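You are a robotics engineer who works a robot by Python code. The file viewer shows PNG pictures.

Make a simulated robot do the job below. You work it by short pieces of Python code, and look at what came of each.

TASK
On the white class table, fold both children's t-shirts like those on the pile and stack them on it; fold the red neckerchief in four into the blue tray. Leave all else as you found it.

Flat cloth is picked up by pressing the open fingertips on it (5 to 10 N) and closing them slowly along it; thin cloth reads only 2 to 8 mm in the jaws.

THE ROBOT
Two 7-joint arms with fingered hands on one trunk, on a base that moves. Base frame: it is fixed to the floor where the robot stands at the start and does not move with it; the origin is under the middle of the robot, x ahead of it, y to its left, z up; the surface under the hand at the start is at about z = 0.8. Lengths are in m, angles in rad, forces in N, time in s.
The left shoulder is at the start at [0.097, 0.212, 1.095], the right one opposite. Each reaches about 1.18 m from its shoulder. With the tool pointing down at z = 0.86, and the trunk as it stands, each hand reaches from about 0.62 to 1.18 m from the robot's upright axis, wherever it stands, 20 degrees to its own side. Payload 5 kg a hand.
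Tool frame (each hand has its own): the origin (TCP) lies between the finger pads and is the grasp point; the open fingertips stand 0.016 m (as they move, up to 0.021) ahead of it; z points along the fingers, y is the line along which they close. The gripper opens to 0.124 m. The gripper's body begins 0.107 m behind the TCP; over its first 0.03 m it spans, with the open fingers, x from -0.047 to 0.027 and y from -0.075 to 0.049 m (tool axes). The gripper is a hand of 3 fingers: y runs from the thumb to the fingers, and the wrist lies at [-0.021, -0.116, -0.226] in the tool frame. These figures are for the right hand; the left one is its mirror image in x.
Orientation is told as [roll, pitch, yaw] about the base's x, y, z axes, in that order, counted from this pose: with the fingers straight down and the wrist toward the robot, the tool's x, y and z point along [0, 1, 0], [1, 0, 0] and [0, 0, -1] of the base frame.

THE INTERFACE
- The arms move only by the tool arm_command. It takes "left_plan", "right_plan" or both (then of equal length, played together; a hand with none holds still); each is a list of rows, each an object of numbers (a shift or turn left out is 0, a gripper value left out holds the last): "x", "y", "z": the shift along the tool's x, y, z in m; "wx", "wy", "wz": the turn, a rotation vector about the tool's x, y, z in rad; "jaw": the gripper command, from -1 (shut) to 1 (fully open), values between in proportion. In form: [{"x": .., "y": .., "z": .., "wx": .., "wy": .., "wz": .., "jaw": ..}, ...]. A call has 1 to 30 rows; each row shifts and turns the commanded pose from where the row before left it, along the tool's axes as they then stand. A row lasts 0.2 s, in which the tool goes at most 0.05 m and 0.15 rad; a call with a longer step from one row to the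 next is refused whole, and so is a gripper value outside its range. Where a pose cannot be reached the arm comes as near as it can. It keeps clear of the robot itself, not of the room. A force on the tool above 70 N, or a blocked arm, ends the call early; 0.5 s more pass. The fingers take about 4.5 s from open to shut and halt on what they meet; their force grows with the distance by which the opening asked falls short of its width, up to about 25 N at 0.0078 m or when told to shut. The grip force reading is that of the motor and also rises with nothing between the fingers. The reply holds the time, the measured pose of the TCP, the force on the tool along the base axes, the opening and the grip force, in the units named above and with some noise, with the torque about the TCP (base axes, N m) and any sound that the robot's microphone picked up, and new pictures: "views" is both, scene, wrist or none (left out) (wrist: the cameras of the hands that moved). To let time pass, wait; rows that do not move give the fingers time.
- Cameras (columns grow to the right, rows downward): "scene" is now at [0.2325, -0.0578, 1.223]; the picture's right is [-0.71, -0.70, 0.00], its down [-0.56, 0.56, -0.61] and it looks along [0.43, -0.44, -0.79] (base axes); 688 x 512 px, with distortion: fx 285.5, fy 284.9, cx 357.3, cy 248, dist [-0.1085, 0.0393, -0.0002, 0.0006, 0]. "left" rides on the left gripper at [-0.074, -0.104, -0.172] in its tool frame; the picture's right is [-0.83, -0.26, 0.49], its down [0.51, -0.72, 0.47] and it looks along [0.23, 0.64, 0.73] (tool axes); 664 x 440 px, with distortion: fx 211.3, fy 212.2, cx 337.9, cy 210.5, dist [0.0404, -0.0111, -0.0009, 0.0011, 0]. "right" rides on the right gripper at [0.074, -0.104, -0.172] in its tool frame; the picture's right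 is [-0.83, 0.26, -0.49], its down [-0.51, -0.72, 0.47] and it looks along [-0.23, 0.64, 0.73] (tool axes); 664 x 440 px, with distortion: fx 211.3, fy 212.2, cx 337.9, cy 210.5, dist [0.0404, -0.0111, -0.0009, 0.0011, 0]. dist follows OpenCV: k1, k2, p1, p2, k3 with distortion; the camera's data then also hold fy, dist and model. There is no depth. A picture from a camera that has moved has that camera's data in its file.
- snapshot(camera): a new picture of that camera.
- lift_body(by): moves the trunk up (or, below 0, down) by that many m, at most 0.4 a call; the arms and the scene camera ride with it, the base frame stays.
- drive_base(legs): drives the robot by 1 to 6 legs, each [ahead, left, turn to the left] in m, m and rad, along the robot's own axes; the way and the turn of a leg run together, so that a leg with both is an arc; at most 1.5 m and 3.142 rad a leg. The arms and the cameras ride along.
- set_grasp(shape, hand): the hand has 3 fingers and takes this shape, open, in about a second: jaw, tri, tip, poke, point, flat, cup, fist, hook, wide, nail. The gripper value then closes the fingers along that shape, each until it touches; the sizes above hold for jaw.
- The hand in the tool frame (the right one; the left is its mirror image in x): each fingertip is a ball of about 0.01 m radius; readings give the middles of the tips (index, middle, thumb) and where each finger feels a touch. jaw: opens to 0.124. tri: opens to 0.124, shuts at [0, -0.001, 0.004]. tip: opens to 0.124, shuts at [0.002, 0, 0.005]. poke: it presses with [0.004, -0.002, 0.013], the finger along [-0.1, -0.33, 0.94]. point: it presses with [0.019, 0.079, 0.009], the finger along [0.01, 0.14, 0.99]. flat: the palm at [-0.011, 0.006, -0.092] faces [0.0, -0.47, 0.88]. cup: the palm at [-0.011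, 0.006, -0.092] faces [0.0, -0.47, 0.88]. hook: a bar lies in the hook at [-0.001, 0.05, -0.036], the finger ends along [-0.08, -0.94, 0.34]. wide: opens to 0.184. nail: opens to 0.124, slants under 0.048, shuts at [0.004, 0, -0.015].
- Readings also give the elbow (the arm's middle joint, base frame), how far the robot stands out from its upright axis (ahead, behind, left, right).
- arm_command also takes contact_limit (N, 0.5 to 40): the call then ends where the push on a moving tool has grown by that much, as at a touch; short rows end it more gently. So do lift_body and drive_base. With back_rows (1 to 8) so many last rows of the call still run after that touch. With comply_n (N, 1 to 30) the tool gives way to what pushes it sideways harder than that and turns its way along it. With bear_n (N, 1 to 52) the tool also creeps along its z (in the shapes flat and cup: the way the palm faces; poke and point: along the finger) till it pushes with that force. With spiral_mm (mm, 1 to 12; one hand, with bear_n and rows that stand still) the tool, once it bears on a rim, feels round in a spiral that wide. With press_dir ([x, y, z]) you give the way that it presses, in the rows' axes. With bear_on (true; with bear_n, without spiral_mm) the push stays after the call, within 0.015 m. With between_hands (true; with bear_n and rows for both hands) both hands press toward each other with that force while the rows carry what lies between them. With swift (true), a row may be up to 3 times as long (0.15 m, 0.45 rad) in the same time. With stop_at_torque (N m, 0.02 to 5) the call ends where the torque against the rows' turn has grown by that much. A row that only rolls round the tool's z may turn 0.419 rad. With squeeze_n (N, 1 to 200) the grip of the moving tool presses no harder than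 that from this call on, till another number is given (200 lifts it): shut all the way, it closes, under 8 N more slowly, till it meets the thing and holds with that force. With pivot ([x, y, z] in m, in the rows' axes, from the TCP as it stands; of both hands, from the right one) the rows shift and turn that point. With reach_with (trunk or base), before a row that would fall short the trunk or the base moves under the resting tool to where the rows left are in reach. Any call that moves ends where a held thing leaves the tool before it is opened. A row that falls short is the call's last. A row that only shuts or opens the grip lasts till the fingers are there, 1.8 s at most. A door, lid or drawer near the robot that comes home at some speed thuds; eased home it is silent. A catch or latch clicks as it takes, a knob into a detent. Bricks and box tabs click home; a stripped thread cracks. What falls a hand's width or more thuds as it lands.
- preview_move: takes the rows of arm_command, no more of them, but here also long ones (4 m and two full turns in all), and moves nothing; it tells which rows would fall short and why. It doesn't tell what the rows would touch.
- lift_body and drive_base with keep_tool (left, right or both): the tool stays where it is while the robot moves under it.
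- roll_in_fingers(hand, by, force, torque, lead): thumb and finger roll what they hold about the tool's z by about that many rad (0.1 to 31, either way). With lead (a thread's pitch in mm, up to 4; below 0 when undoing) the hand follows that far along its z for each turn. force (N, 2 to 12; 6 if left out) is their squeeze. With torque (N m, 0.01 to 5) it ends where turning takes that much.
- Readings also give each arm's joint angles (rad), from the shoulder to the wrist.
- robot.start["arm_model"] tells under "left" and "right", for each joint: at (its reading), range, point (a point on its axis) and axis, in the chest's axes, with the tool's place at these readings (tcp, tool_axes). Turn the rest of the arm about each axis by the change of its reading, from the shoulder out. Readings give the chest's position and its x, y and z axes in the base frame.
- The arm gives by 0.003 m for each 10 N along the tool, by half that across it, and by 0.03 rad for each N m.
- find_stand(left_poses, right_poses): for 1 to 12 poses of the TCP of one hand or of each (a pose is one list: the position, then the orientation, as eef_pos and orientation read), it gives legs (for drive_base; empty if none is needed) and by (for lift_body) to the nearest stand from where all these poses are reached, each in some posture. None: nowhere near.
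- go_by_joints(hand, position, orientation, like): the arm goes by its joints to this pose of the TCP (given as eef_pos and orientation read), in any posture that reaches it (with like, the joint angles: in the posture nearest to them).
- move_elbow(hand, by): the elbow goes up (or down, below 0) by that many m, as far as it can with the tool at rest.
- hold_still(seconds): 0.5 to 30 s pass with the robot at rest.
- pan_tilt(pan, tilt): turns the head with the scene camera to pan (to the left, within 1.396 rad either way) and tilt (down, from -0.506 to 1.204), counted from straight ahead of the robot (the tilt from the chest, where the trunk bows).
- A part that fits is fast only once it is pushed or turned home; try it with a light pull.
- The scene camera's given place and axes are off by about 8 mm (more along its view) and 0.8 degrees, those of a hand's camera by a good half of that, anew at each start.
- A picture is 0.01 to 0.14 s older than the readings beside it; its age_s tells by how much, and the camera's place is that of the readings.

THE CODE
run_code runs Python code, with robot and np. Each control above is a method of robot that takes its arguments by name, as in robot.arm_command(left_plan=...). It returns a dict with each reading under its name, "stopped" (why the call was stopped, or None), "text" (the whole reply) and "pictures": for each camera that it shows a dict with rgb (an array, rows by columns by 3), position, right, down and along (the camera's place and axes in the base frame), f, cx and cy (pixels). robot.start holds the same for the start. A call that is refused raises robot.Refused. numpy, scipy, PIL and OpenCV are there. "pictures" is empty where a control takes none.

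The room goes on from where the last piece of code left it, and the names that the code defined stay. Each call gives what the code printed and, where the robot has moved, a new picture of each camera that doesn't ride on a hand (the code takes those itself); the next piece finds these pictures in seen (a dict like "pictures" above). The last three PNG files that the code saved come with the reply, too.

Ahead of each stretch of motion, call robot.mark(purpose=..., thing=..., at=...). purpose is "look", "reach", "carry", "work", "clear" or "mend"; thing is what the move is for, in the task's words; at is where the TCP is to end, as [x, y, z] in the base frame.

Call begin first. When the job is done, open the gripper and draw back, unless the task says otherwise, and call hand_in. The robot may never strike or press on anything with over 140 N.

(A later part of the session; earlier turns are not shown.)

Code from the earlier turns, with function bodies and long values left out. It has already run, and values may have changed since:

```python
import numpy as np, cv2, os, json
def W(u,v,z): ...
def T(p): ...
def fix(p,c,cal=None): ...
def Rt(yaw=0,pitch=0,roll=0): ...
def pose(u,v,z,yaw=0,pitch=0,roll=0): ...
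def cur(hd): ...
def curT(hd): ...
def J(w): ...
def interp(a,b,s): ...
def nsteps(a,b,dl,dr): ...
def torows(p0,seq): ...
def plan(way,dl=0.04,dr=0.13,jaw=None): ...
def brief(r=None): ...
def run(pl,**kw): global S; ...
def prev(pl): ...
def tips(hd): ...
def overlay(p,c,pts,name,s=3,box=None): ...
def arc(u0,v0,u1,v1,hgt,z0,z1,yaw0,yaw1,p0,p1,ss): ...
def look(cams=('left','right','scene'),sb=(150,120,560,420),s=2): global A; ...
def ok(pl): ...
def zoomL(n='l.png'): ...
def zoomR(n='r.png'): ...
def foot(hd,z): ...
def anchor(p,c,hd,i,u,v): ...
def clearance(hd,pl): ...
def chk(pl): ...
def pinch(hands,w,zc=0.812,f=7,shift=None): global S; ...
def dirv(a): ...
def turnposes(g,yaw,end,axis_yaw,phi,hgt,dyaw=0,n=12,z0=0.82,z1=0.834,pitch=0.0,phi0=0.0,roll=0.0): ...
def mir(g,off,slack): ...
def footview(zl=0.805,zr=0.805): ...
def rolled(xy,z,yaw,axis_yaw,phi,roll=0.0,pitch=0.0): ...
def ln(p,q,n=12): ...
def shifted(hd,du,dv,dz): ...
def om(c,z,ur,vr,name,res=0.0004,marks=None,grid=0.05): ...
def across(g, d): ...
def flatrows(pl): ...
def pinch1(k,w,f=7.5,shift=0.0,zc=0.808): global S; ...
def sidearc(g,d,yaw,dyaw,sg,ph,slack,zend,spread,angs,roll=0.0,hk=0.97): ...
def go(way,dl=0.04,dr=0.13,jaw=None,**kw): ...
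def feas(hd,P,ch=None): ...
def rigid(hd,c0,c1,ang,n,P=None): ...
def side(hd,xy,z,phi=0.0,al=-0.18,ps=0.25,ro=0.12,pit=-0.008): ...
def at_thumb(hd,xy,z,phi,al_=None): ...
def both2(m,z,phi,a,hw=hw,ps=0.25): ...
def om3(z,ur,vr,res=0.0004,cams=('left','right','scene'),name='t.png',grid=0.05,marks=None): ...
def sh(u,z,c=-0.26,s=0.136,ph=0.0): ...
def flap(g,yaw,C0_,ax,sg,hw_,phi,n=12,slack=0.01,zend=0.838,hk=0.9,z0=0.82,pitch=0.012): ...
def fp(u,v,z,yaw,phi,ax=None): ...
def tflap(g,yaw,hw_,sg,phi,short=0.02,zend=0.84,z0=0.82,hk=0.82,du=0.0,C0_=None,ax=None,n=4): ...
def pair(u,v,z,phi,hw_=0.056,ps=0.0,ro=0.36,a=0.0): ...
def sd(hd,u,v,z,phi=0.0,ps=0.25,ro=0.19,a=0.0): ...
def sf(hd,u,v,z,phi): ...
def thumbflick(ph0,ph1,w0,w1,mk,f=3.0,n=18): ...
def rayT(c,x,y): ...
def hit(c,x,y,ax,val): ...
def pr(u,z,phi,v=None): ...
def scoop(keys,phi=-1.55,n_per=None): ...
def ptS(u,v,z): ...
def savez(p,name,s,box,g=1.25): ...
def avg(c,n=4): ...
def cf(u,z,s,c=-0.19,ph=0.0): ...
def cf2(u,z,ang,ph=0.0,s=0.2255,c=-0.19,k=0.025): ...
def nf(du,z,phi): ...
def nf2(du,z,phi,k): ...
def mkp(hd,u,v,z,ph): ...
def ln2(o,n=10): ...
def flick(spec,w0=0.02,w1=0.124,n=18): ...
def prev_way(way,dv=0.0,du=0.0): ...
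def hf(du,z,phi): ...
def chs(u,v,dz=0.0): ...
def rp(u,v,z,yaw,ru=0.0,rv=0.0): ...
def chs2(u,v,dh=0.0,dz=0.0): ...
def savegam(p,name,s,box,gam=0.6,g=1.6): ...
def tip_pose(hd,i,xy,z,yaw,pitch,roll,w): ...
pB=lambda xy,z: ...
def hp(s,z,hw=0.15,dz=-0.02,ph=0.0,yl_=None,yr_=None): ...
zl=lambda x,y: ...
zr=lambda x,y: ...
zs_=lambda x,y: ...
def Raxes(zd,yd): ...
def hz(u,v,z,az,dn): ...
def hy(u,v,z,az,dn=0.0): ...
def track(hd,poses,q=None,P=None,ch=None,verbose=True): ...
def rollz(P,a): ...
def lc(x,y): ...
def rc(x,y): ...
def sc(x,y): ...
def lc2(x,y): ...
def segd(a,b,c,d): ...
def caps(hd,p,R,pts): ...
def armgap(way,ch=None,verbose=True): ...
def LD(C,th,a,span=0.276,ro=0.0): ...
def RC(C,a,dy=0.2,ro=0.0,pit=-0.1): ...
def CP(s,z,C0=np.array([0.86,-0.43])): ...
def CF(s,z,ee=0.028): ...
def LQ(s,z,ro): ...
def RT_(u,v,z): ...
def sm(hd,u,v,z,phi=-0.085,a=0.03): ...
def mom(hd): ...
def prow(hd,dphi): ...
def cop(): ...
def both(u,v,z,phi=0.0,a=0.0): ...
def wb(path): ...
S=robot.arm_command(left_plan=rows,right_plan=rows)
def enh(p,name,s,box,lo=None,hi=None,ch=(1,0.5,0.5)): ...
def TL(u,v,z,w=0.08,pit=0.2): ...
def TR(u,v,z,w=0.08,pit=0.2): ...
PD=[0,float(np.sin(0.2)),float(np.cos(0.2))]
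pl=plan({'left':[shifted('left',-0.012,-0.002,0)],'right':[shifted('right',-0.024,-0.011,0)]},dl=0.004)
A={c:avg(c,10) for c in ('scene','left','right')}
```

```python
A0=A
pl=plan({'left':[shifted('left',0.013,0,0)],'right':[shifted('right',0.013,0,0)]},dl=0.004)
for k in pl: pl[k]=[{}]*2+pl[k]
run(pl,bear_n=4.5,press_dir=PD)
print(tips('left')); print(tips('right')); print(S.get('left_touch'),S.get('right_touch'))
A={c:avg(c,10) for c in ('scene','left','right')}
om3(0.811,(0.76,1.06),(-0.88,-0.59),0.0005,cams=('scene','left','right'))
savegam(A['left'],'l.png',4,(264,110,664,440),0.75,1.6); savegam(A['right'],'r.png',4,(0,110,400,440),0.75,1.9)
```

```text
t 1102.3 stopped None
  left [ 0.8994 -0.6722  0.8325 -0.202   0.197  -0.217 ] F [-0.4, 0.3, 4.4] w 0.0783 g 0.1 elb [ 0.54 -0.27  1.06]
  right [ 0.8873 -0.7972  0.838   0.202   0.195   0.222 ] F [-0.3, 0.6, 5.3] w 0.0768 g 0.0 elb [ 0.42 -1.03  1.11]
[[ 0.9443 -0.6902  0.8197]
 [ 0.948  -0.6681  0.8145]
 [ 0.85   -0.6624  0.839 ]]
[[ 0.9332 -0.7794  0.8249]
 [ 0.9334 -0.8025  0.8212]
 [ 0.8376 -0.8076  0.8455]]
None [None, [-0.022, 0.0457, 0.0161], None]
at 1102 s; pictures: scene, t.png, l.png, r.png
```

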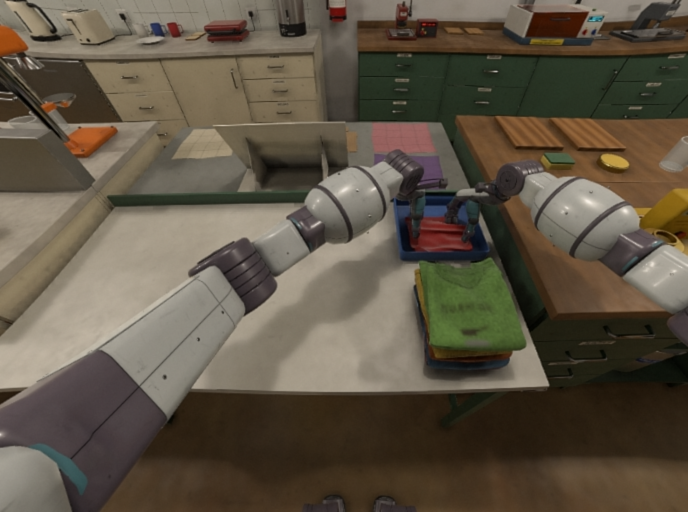

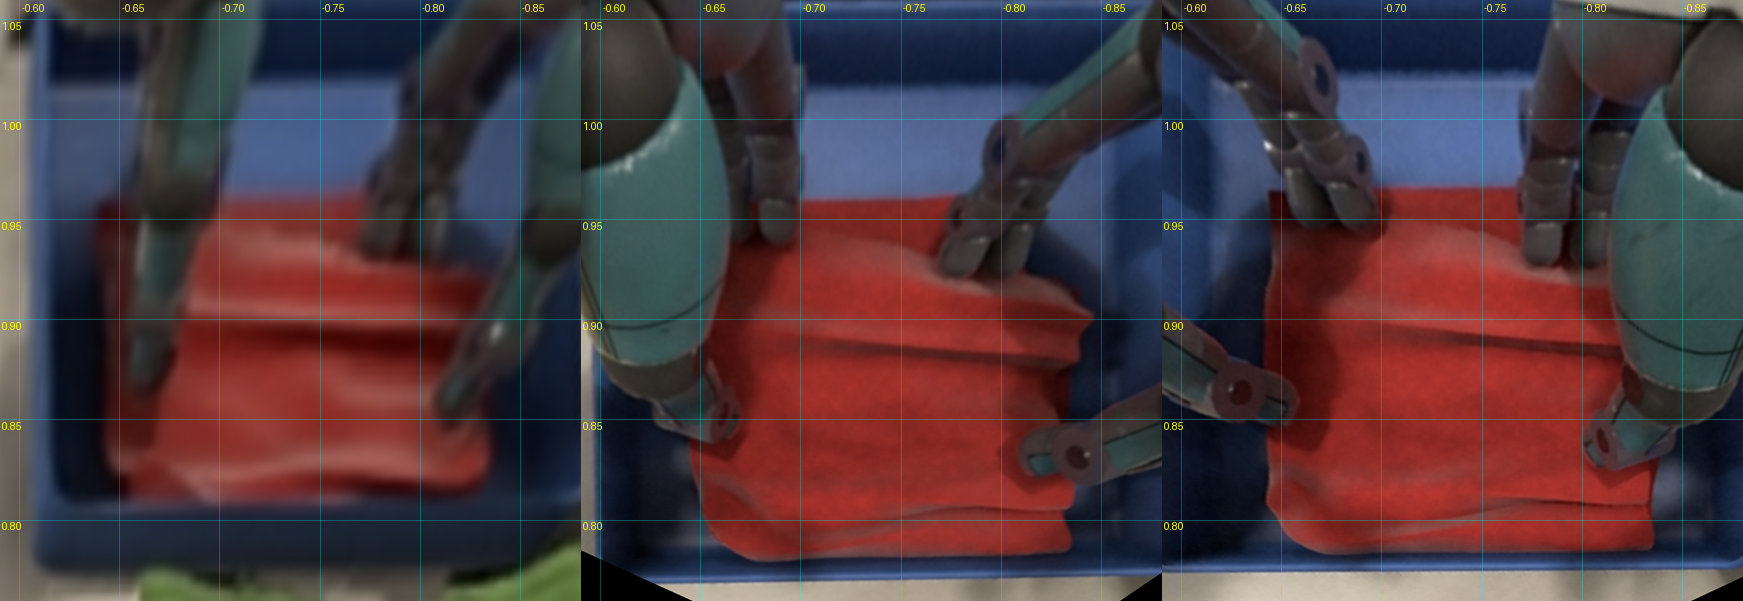

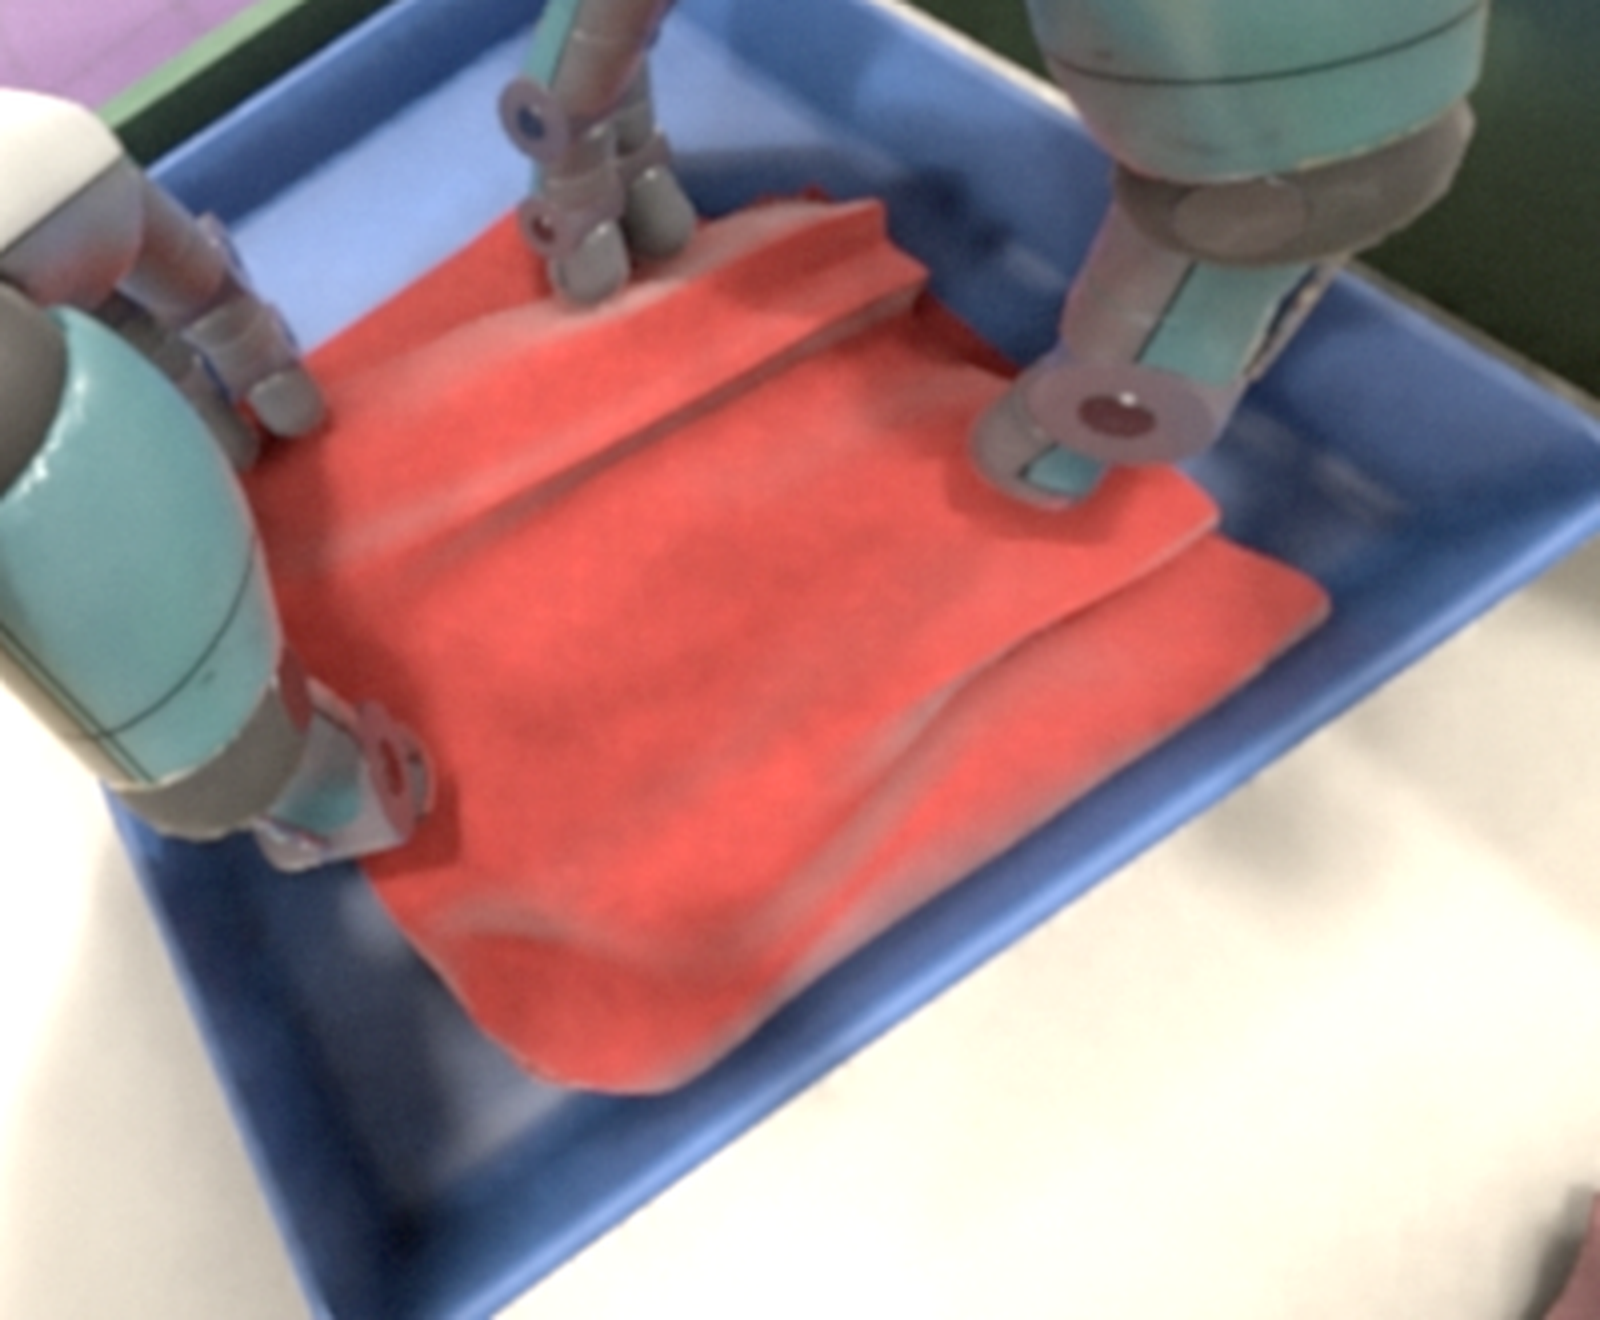

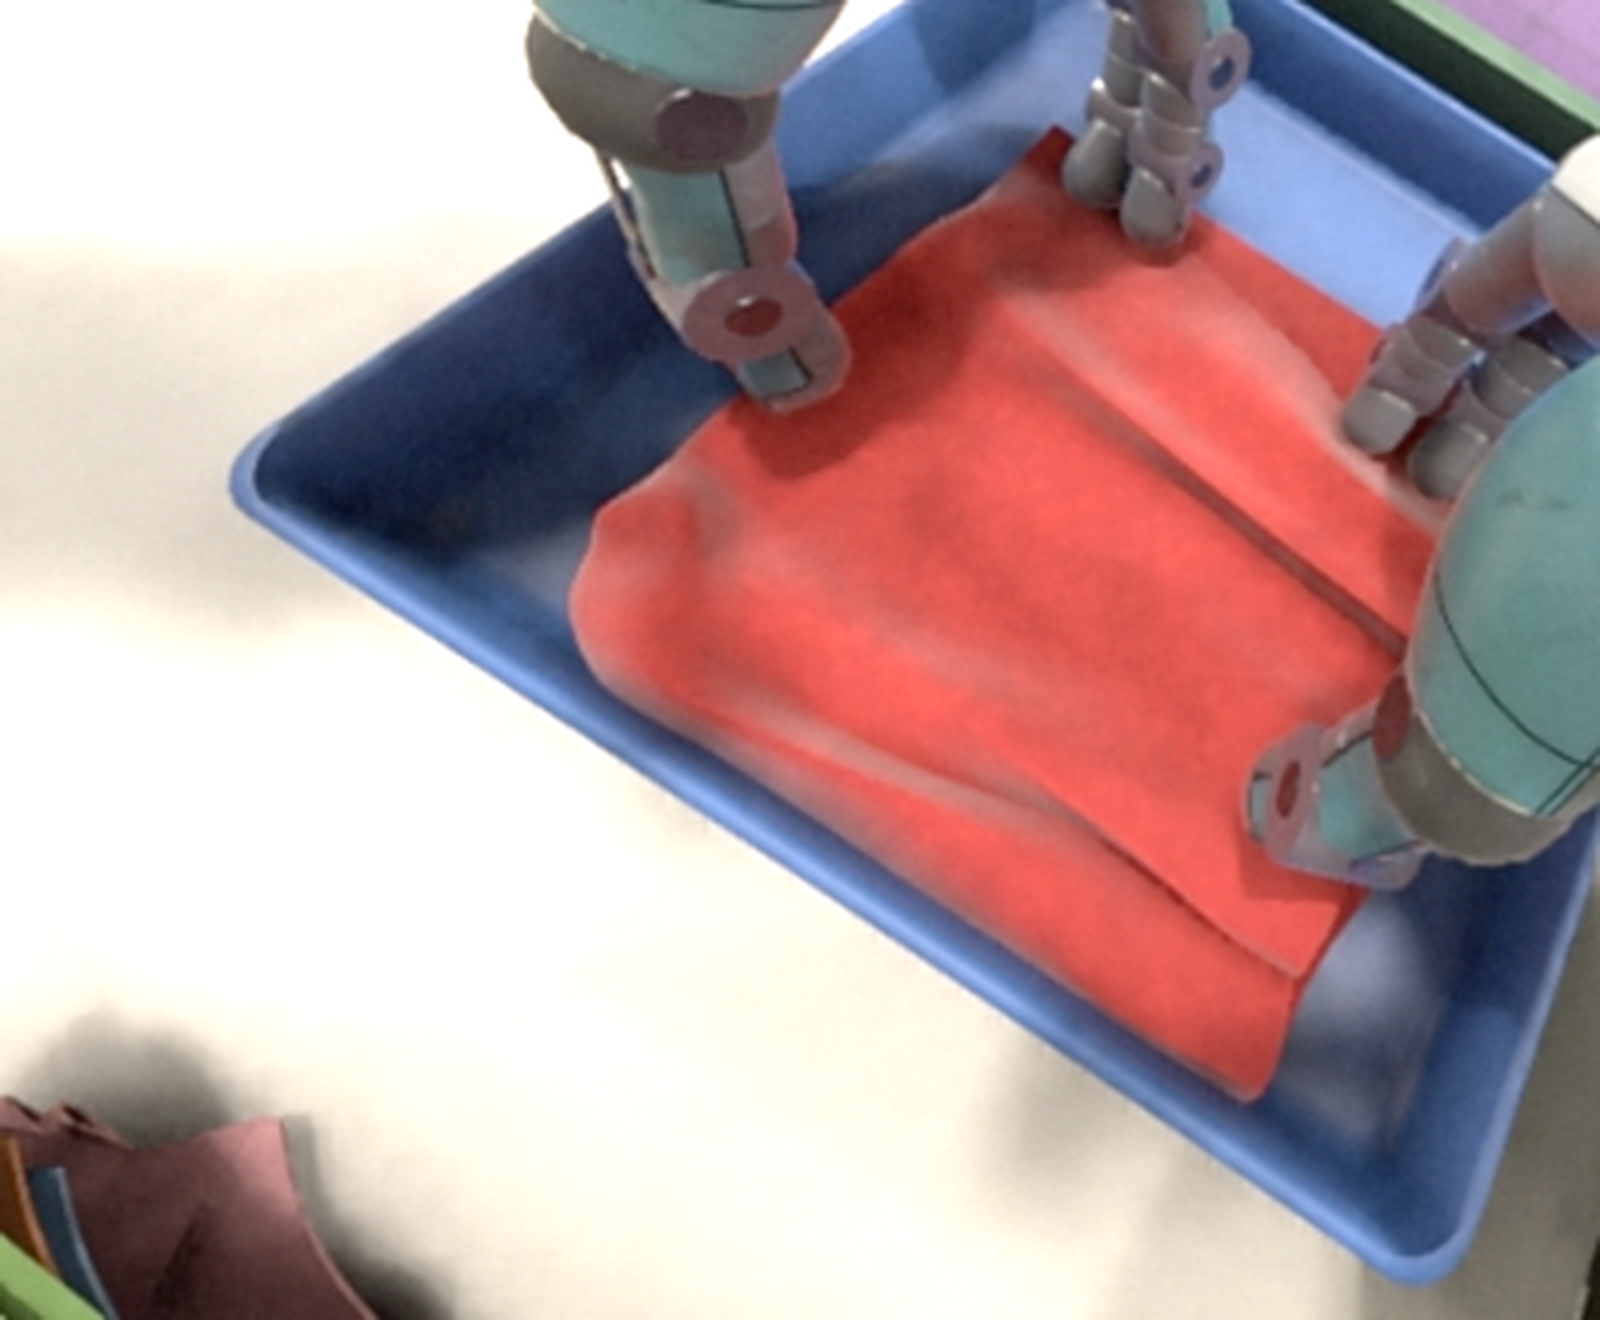

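```python
SG={'left':-1,'right':1}
def TT(hd,u,v,zt,w,pit,i=1,yaw=0.2,roll=0.22):
    sg=SG[hd]
    t=[np.array([sg*0.009,w/2+0.01,0.005]),np.array([-sg*0.016,w/2+0.01,0.005]),np.array([0,-w/2-0.01,0.004])][i]
    R=Rt(sg*yaw,pit,sg*roll); return (W(u,v,zt)-R@t,R)
def about(hd,i,pit,d=(0,0,0)):
    p,R=cur(hd); t=np.array(S[hd+'_fingertips'][i]); c=curT(hd)
    R2=Rt(c[3],pit,c[5]); return (p+R@t-R2@t+W(*d),R2)
def tipsat(hd,P): return np.array([T(P[0]+P[1]@np.array(t)) for t in S[hd+'_fingertips']]).round(4)
for hd in SG:
    print(S[hd+'_fingertips']); print(tipsat(hd,about(hd,1,-0.03)))
way={hd:[about(hd,1,-0.03),about(hd,1,-0.03,(0.04,0,0))] for hd in SG}
armgap(way); print(chk(plan(way,dl=0.01,dr=0.05)))
```

```text
[[-0.0077, 0.0492, 0.005], [0.0153, 0.0494, 0.0053], [0.0004, -0.0507, 0.0035]]
[[ 0.9432 -0.6899  0.8198]
 [ 0.948  -0.6681  0.8145]
 [ 0.847  -0.6618  0.8165]]
[[0.0073, 0.0501, 0.0052], [-0.0158, 0.0465, 0.0046], [-0.0007, -0.0513, 0.0024]]
[[ 0.9322 -0.7796  0.8258]
 [ 0.9334 -0.8025  0.8212]
 [ 0.8346 -0.8082  0.8237]]
0 (0.047, 'cam', 'cam') {'left': 0, 'right': 0} L [ 1.2  0.2 -1.1  1.3  0.5 -1.   0.9] R [ 1.1  0.9 -1.   1.5  1.1 -0.8  0.3]
1 (0.059, 'cam', 'cam') {'left': 0, 'right': 0} L [ 1.2  0.1 -1.1  1.1  0.5 -1.   0.8] R [ 1.1  0.8 -1.   1.3  1.2 -0.8  0.2]
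reach True {'left': (0.033, 'palm', 'tray', 8), 'right': (0.039, 'palm', 'tray', 8)}
True
at 1102 s; pictures: scene
```

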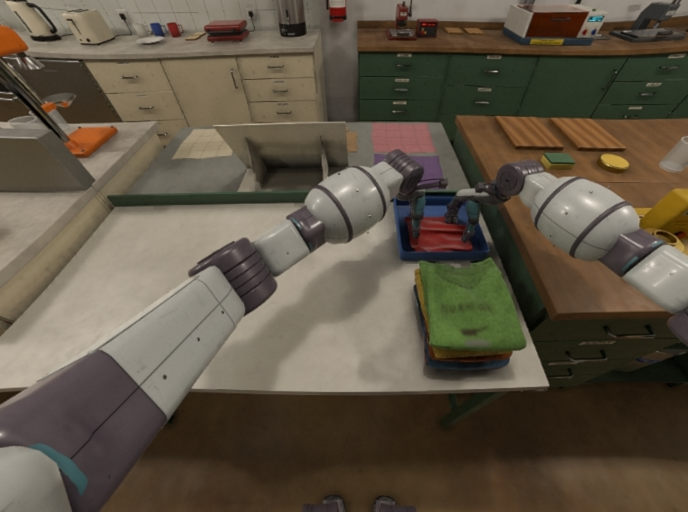

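```python
robot.mark(purpose='mend',thing='red neckerchief',at=list(map(float,way['right'][1][0])))
M0={k:mom(k) for k in SG}
go({hd:[about(hd,1,-0.035)] for hd in SG},dl=0.01,dr=0.04)
cop()
```

```text
reach True {'left': (0.032, 'palm', 'tray', 5), 'right': (0.039, 'palm', 'tray', 5)}
t 1104.0 stopped None
  left [ 0.8964 -0.6715  0.8224 -0.204  -0.04   -0.218 ] F [0.5, -0.3, 5.1] w 0.0794 g 0.1 elb [ 0.51 -0.24  1.03]
  right [ 0.8846 -0.7982  0.828   0.198  -0.033   0.215 ] F [-0.3, 0.3, 5.8] w 0.0787 g 0.1 elb [ 0.37 -1.05  1.1 ]
left dM [-0.025  0.055 -0.06 ] dF [ 1.07 -0.17  0.7 ] cop u -0.0779 None
[[ 0.943  -0.6899  0.8212]
 [ 0.9495 -0.6674  0.8161]
 [ 0.8469 -0.6616  0.8169]]
right dM [ 0.053 -0.02  -0.03 ] dF [ 0.12 -0.27  0.5 ] cop u 0.0395 [None, [-0.0201, 0.0512, 0.016], None]
[[ 0.9322 -0.7802  0.8261]
 [ 0.9371 -0.8026  0.8211]
 [ 0.8342 -0.8071  0.8234]]
at 1104 s; pictures: scene
```

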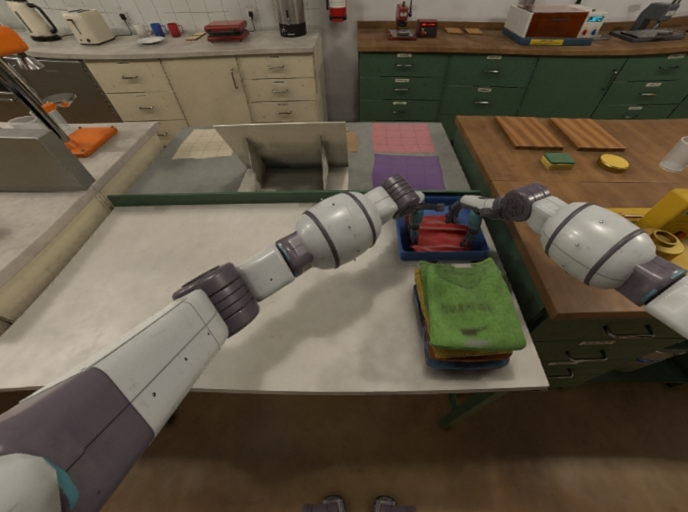

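```python
def pitched(hd,dp,d=(0,0,0)):
    p,R=cur(hd); c=curT(hd); return (p+W(*d),Rt(c[3],c[4]+dp,c[5]))
way={'left':[pitched('left',-0.02),pitched('left',-0.02,(0.018,0,0))],'right':[pitched('right',-0.035),pitched('right',-0.035,(0.022,0,0))]}
pl=plan(way,dl=0.005,dr=0.018)
run(pl,bear_n=4.5)
cop()
A={c:avg(c,10) for c in ('scene','left','right')}
om3(0.811,(0.76,1.06),(-0.88,-0.59),0.0005,cams=('scene','left','right'))
savegam(A['left'],'l.png',4,(264,110,664,440),0.75,1.6); savegam(A['right'],'r.png',4,(0,110,400,440),0.75,1.9)
```

```text
t 1105.9 stopped None
  left [ 0.9149 -0.6715  0.8223 -0.206  -0.047  -0.216 ] F [0.3, -0.3, 3.7] w 0.0574 g 1.6 elb [ 0.51 -0.25  1.03]
  right [ 0.9063 -0.7991  0.8288  0.197  -0.058   0.222 ] F [-0.2, 0.5, 3.3] w 0.0619 g 1.1 elb [ 0.38 -1.04  1.1 ]
left dM [-0.051  0.208 -0.03 ] dF [ 0.89 -0.25 -0.7 ] cop u 0.2966 None
[[ 0.9492 -0.6886  0.8212]
 [ 0.9567 -0.6665  0.8165]
 [ 0.8766 -0.6654  0.8171]]
right dM [0.123 0.188 0.   ] dF [ 0.13 -0.05 -2.  ] cop u 0.0941 None
[[ 0.9426 -0.7827  0.8268]
 [ 0.9492 -0.8047  0.8229]
 [ 0.8647 -0.8064  0.8235]]
at 1106 s; pictures: scene, t.png, l.png, r.png
```

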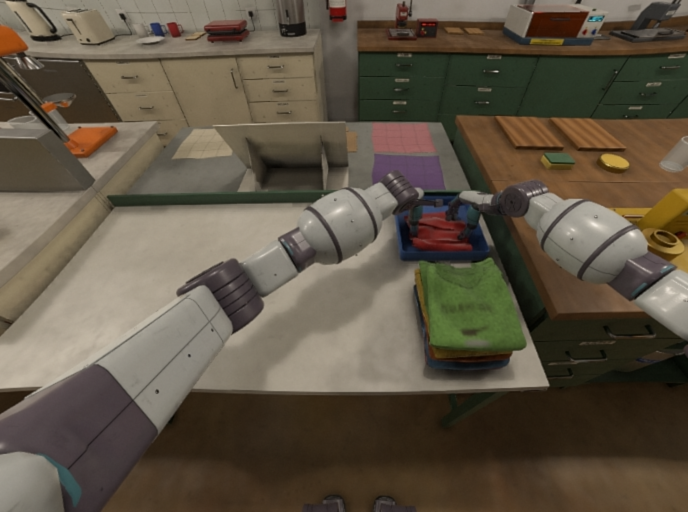

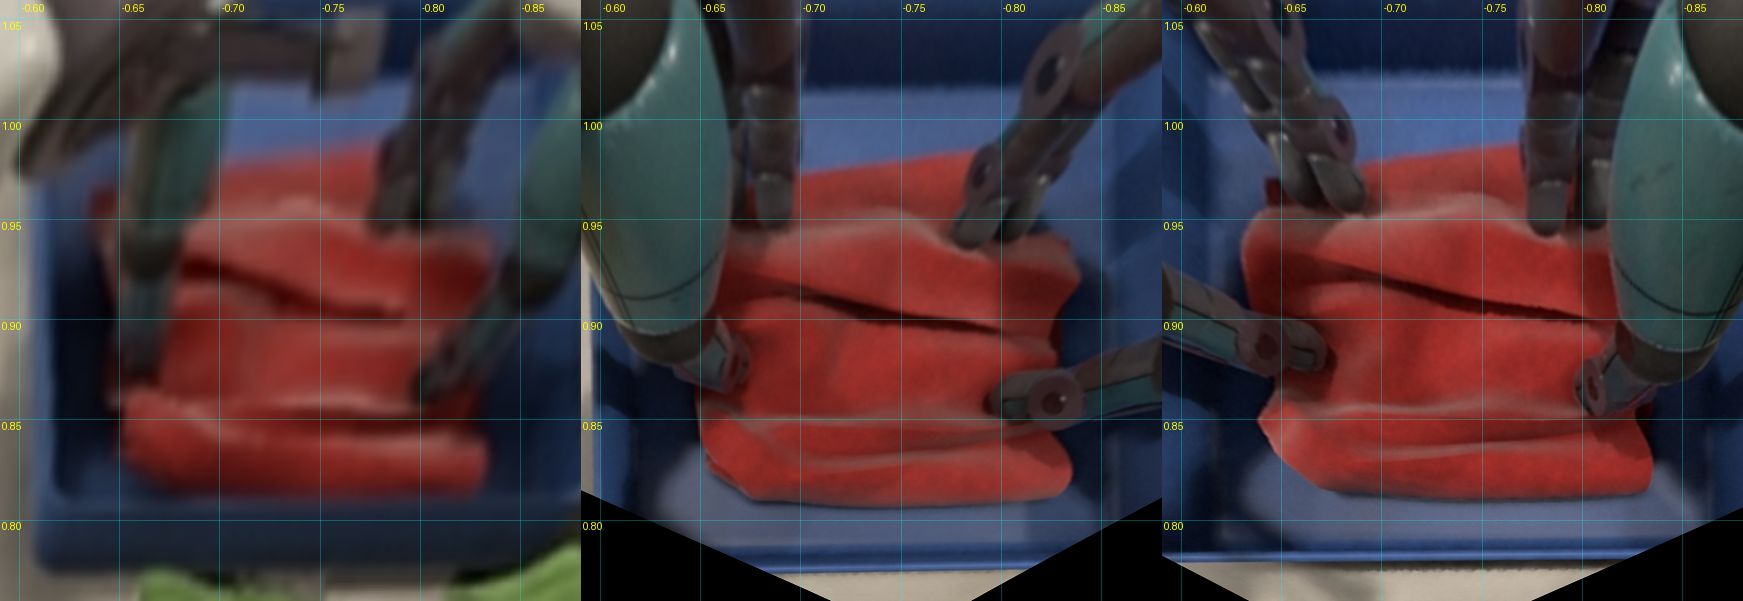

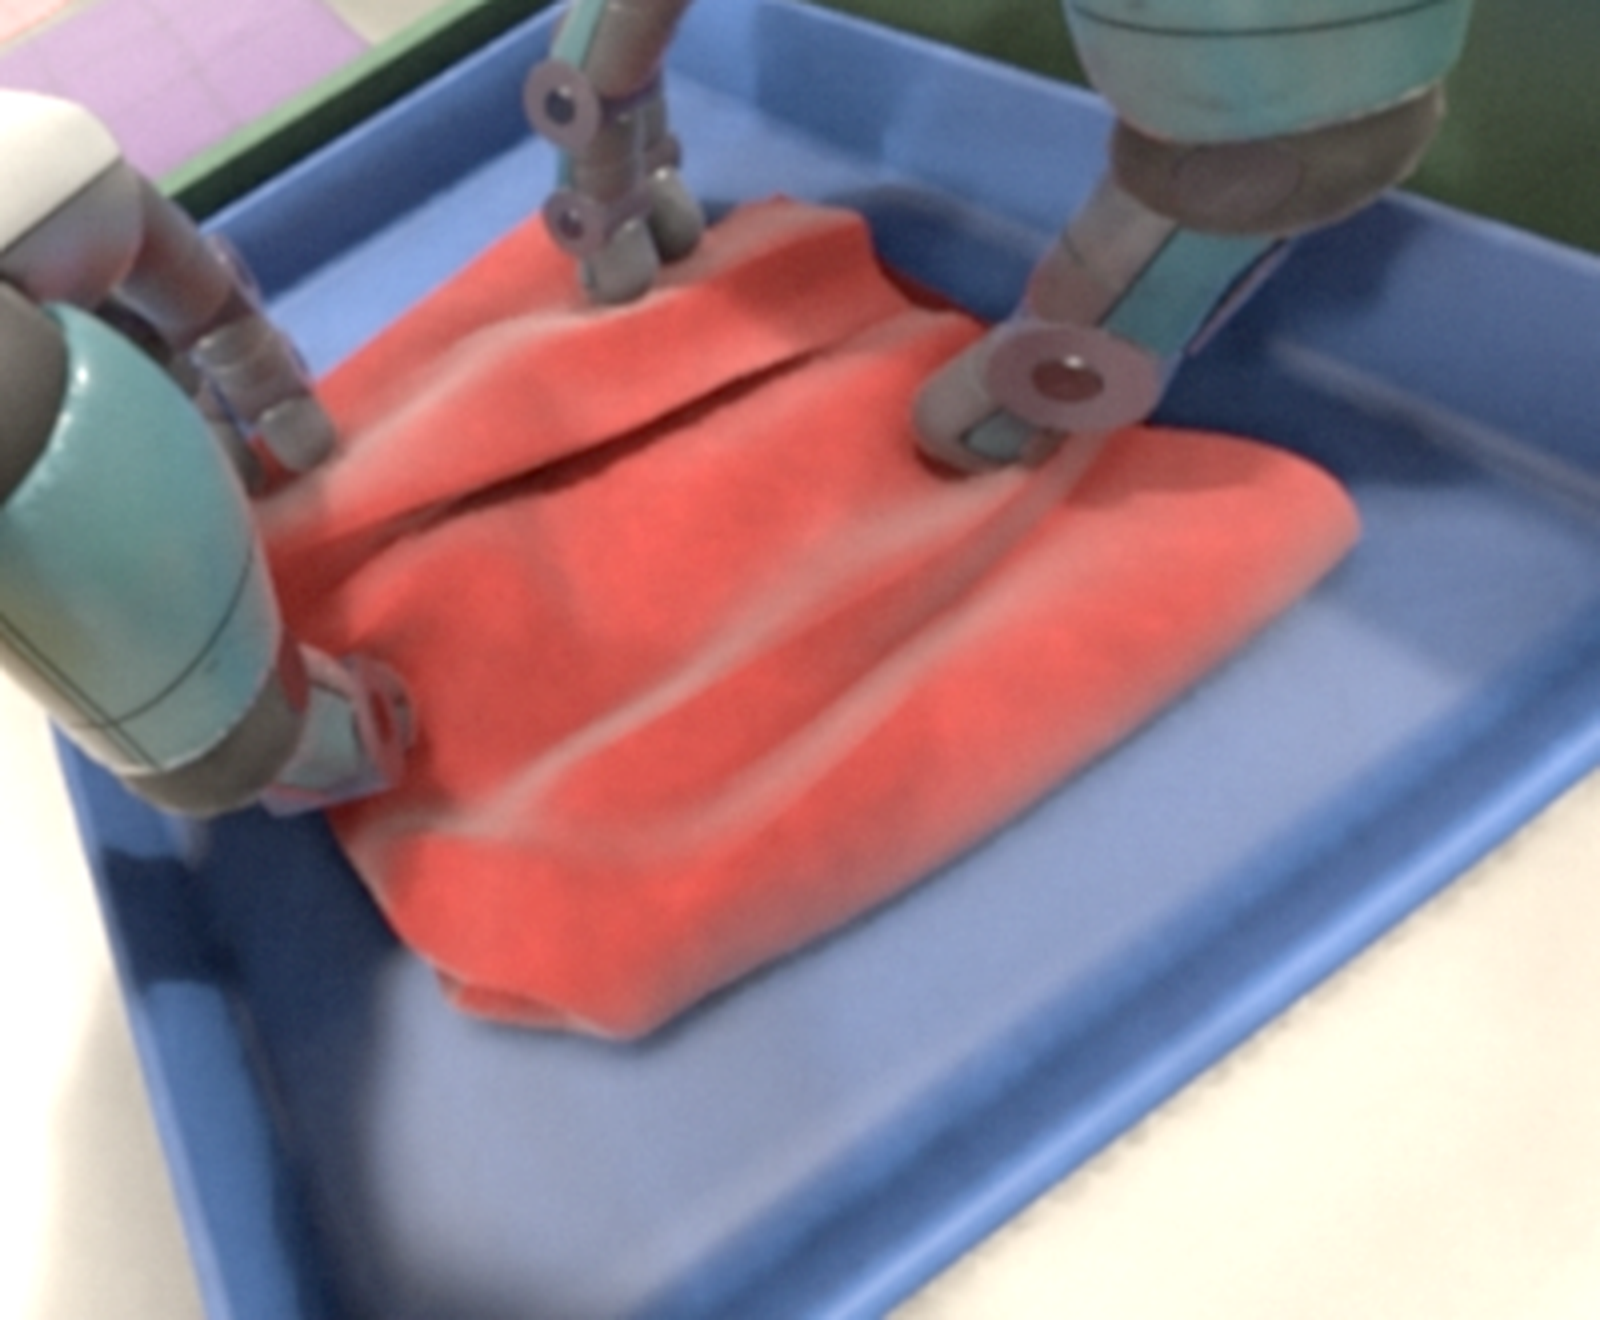

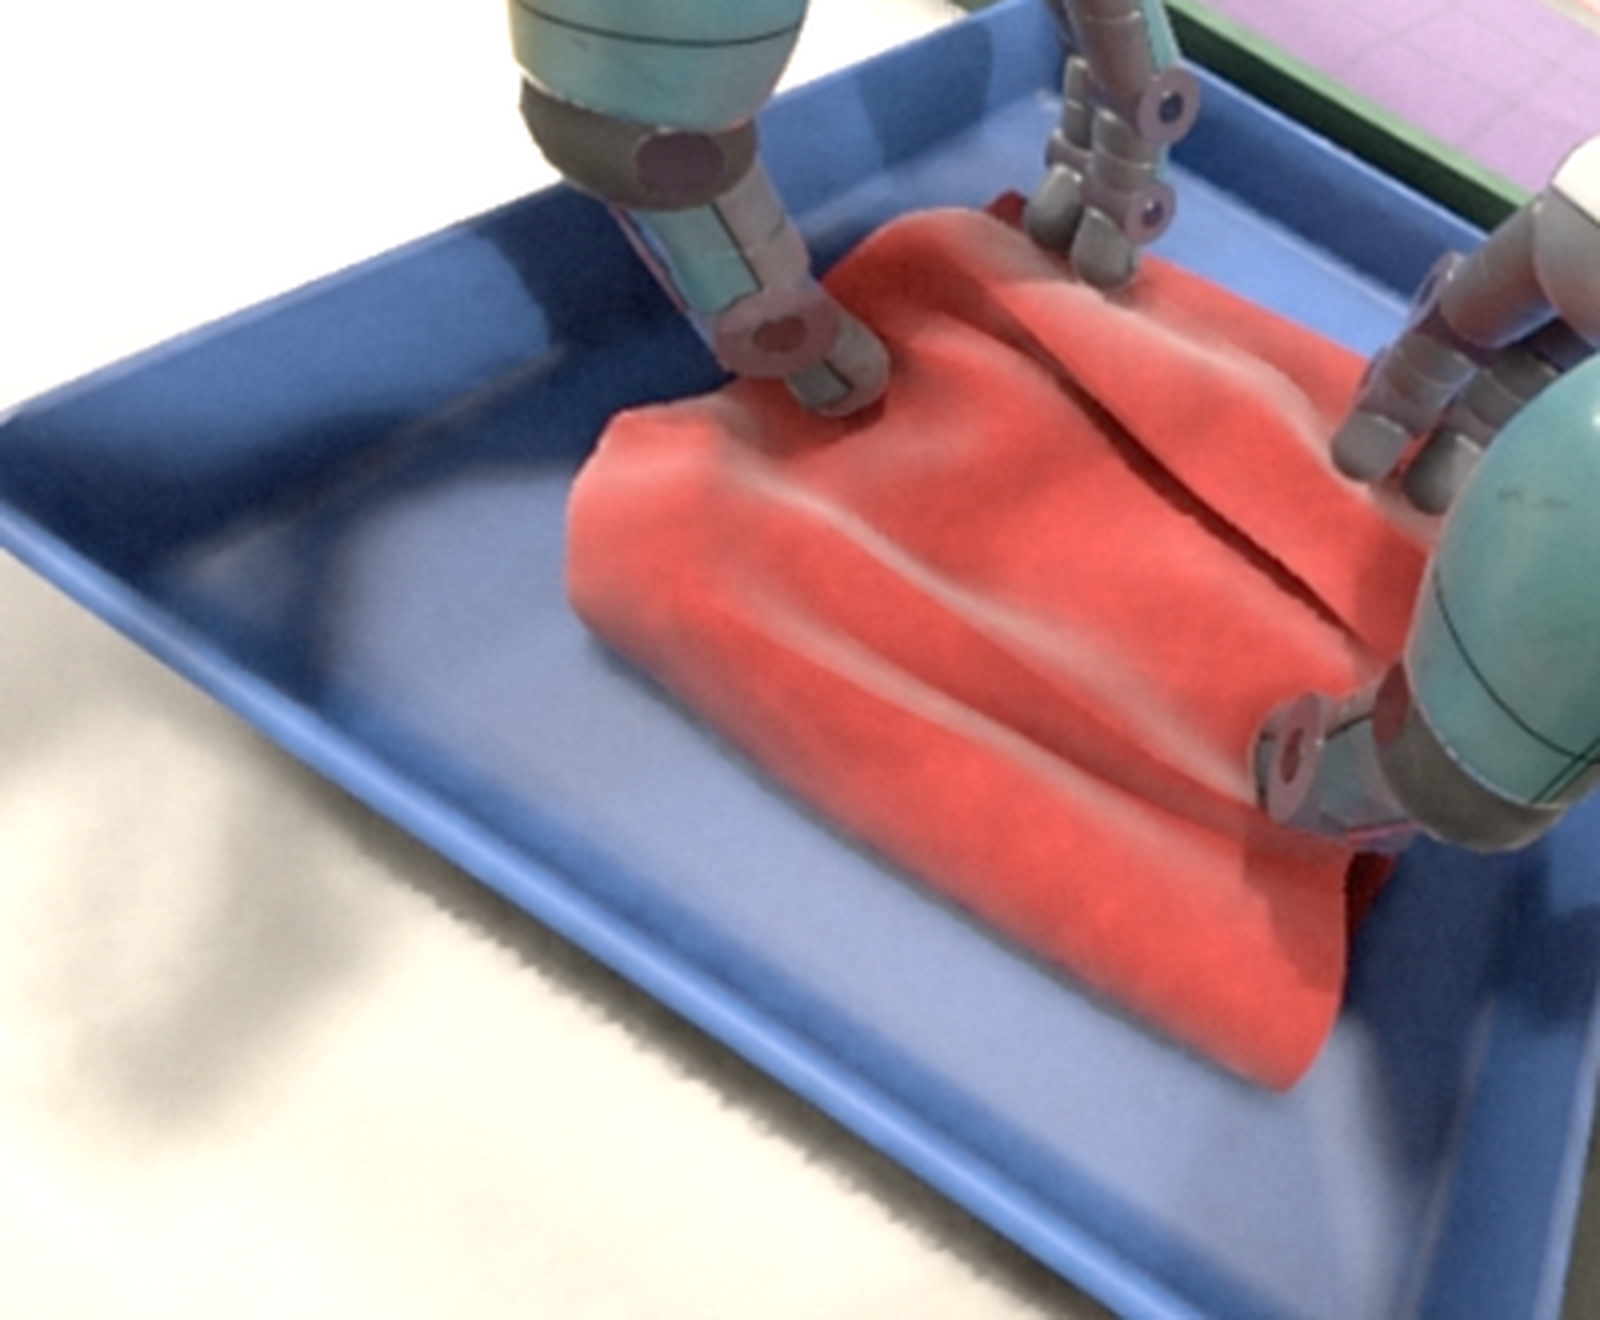

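```python
pl=plan({'left':[shifted('left',0.016,0,0)],'right':[shifted('right',0.016,0,0)]},dl=0.004)
run(pl,bear_n=4.0)
print(tips('left')); print(tips('right'))
go({hd:[about(hd,1,0.2,(0,0,-0.0012))] for hd in SG},dl=0.01,dr=0.05)
print(tips('left')); print(tips('right'))
A={c:avg(c,10) for c in ('scene','left','right')}
om3(0.811,(0.76,1.06),(-0.88,-0.59),0.0005,cams=('scene','left','right'))
savegam(A['left'],'l.png',4,(264,110,664,440),0.75,1.6); savegam(A['right'],'r.png',4,(0,110,400,440),0.75,1.9)
```

```text
t 1107.4 stopped None
  left [ 0.9296 -0.6708  0.8222 -0.206  -0.047  -0.216 ] F [-0.3, -0.3, 3.6] w 0.0543 g 0.1 elb [ 0.52 -0.25  1.04]
  right [ 0.922 -0.799  0.829  0.197 -0.058  0.222] F [-0.4, 0.9, 4.4] w 0.0612 g 0.9 elb [ 0.39 -1.03  1.09]
[[ 0.9618 -0.6865  0.8209]
 [ 0.9685 -0.6653  0.8158]
 [ 0.8908 -0.6631  0.8173]]
[[ 0.9583 -0.7826  0.827 ]
 [ 0.9644 -0.8047  0.8233]
 [ 0.8803 -0.8062  0.8237]]
reach True {'left': (0.035, 'palm', 'tray', 0), 'right': (0.042, 'palm', 'tray', 0)}
t 1109.0 stopped None
  left [ 0.9334 -0.6717  0.8295 -0.204   0.192  -0.222 ] F [1.6, -0.3, 2.9] w 0.0521 g 0.3 elb [ 0.54 -0.3   1.08]
  right [ 0.9265 -0.7981  0.8385  0.195   0.185   0.222 ] F [1.2, 0.0, 5.7] w 0.0809 g 0.1 elb [ 0.44 -1.    1.11]
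[[ 0.9632 -0.6876  0.8201]
 [ 0.9672 -0.6649  0.8147]
 [ 0.8971 -0.6648  0.8342]]
[[ 0.9726 -0.78    0.8256]
 [ 0.9782 -0.8019  0.8203]
 [ 0.8771 -0.8074  0.845 ]]
at 1109 s; pictures: scene, t.png, l.png, r.png
```

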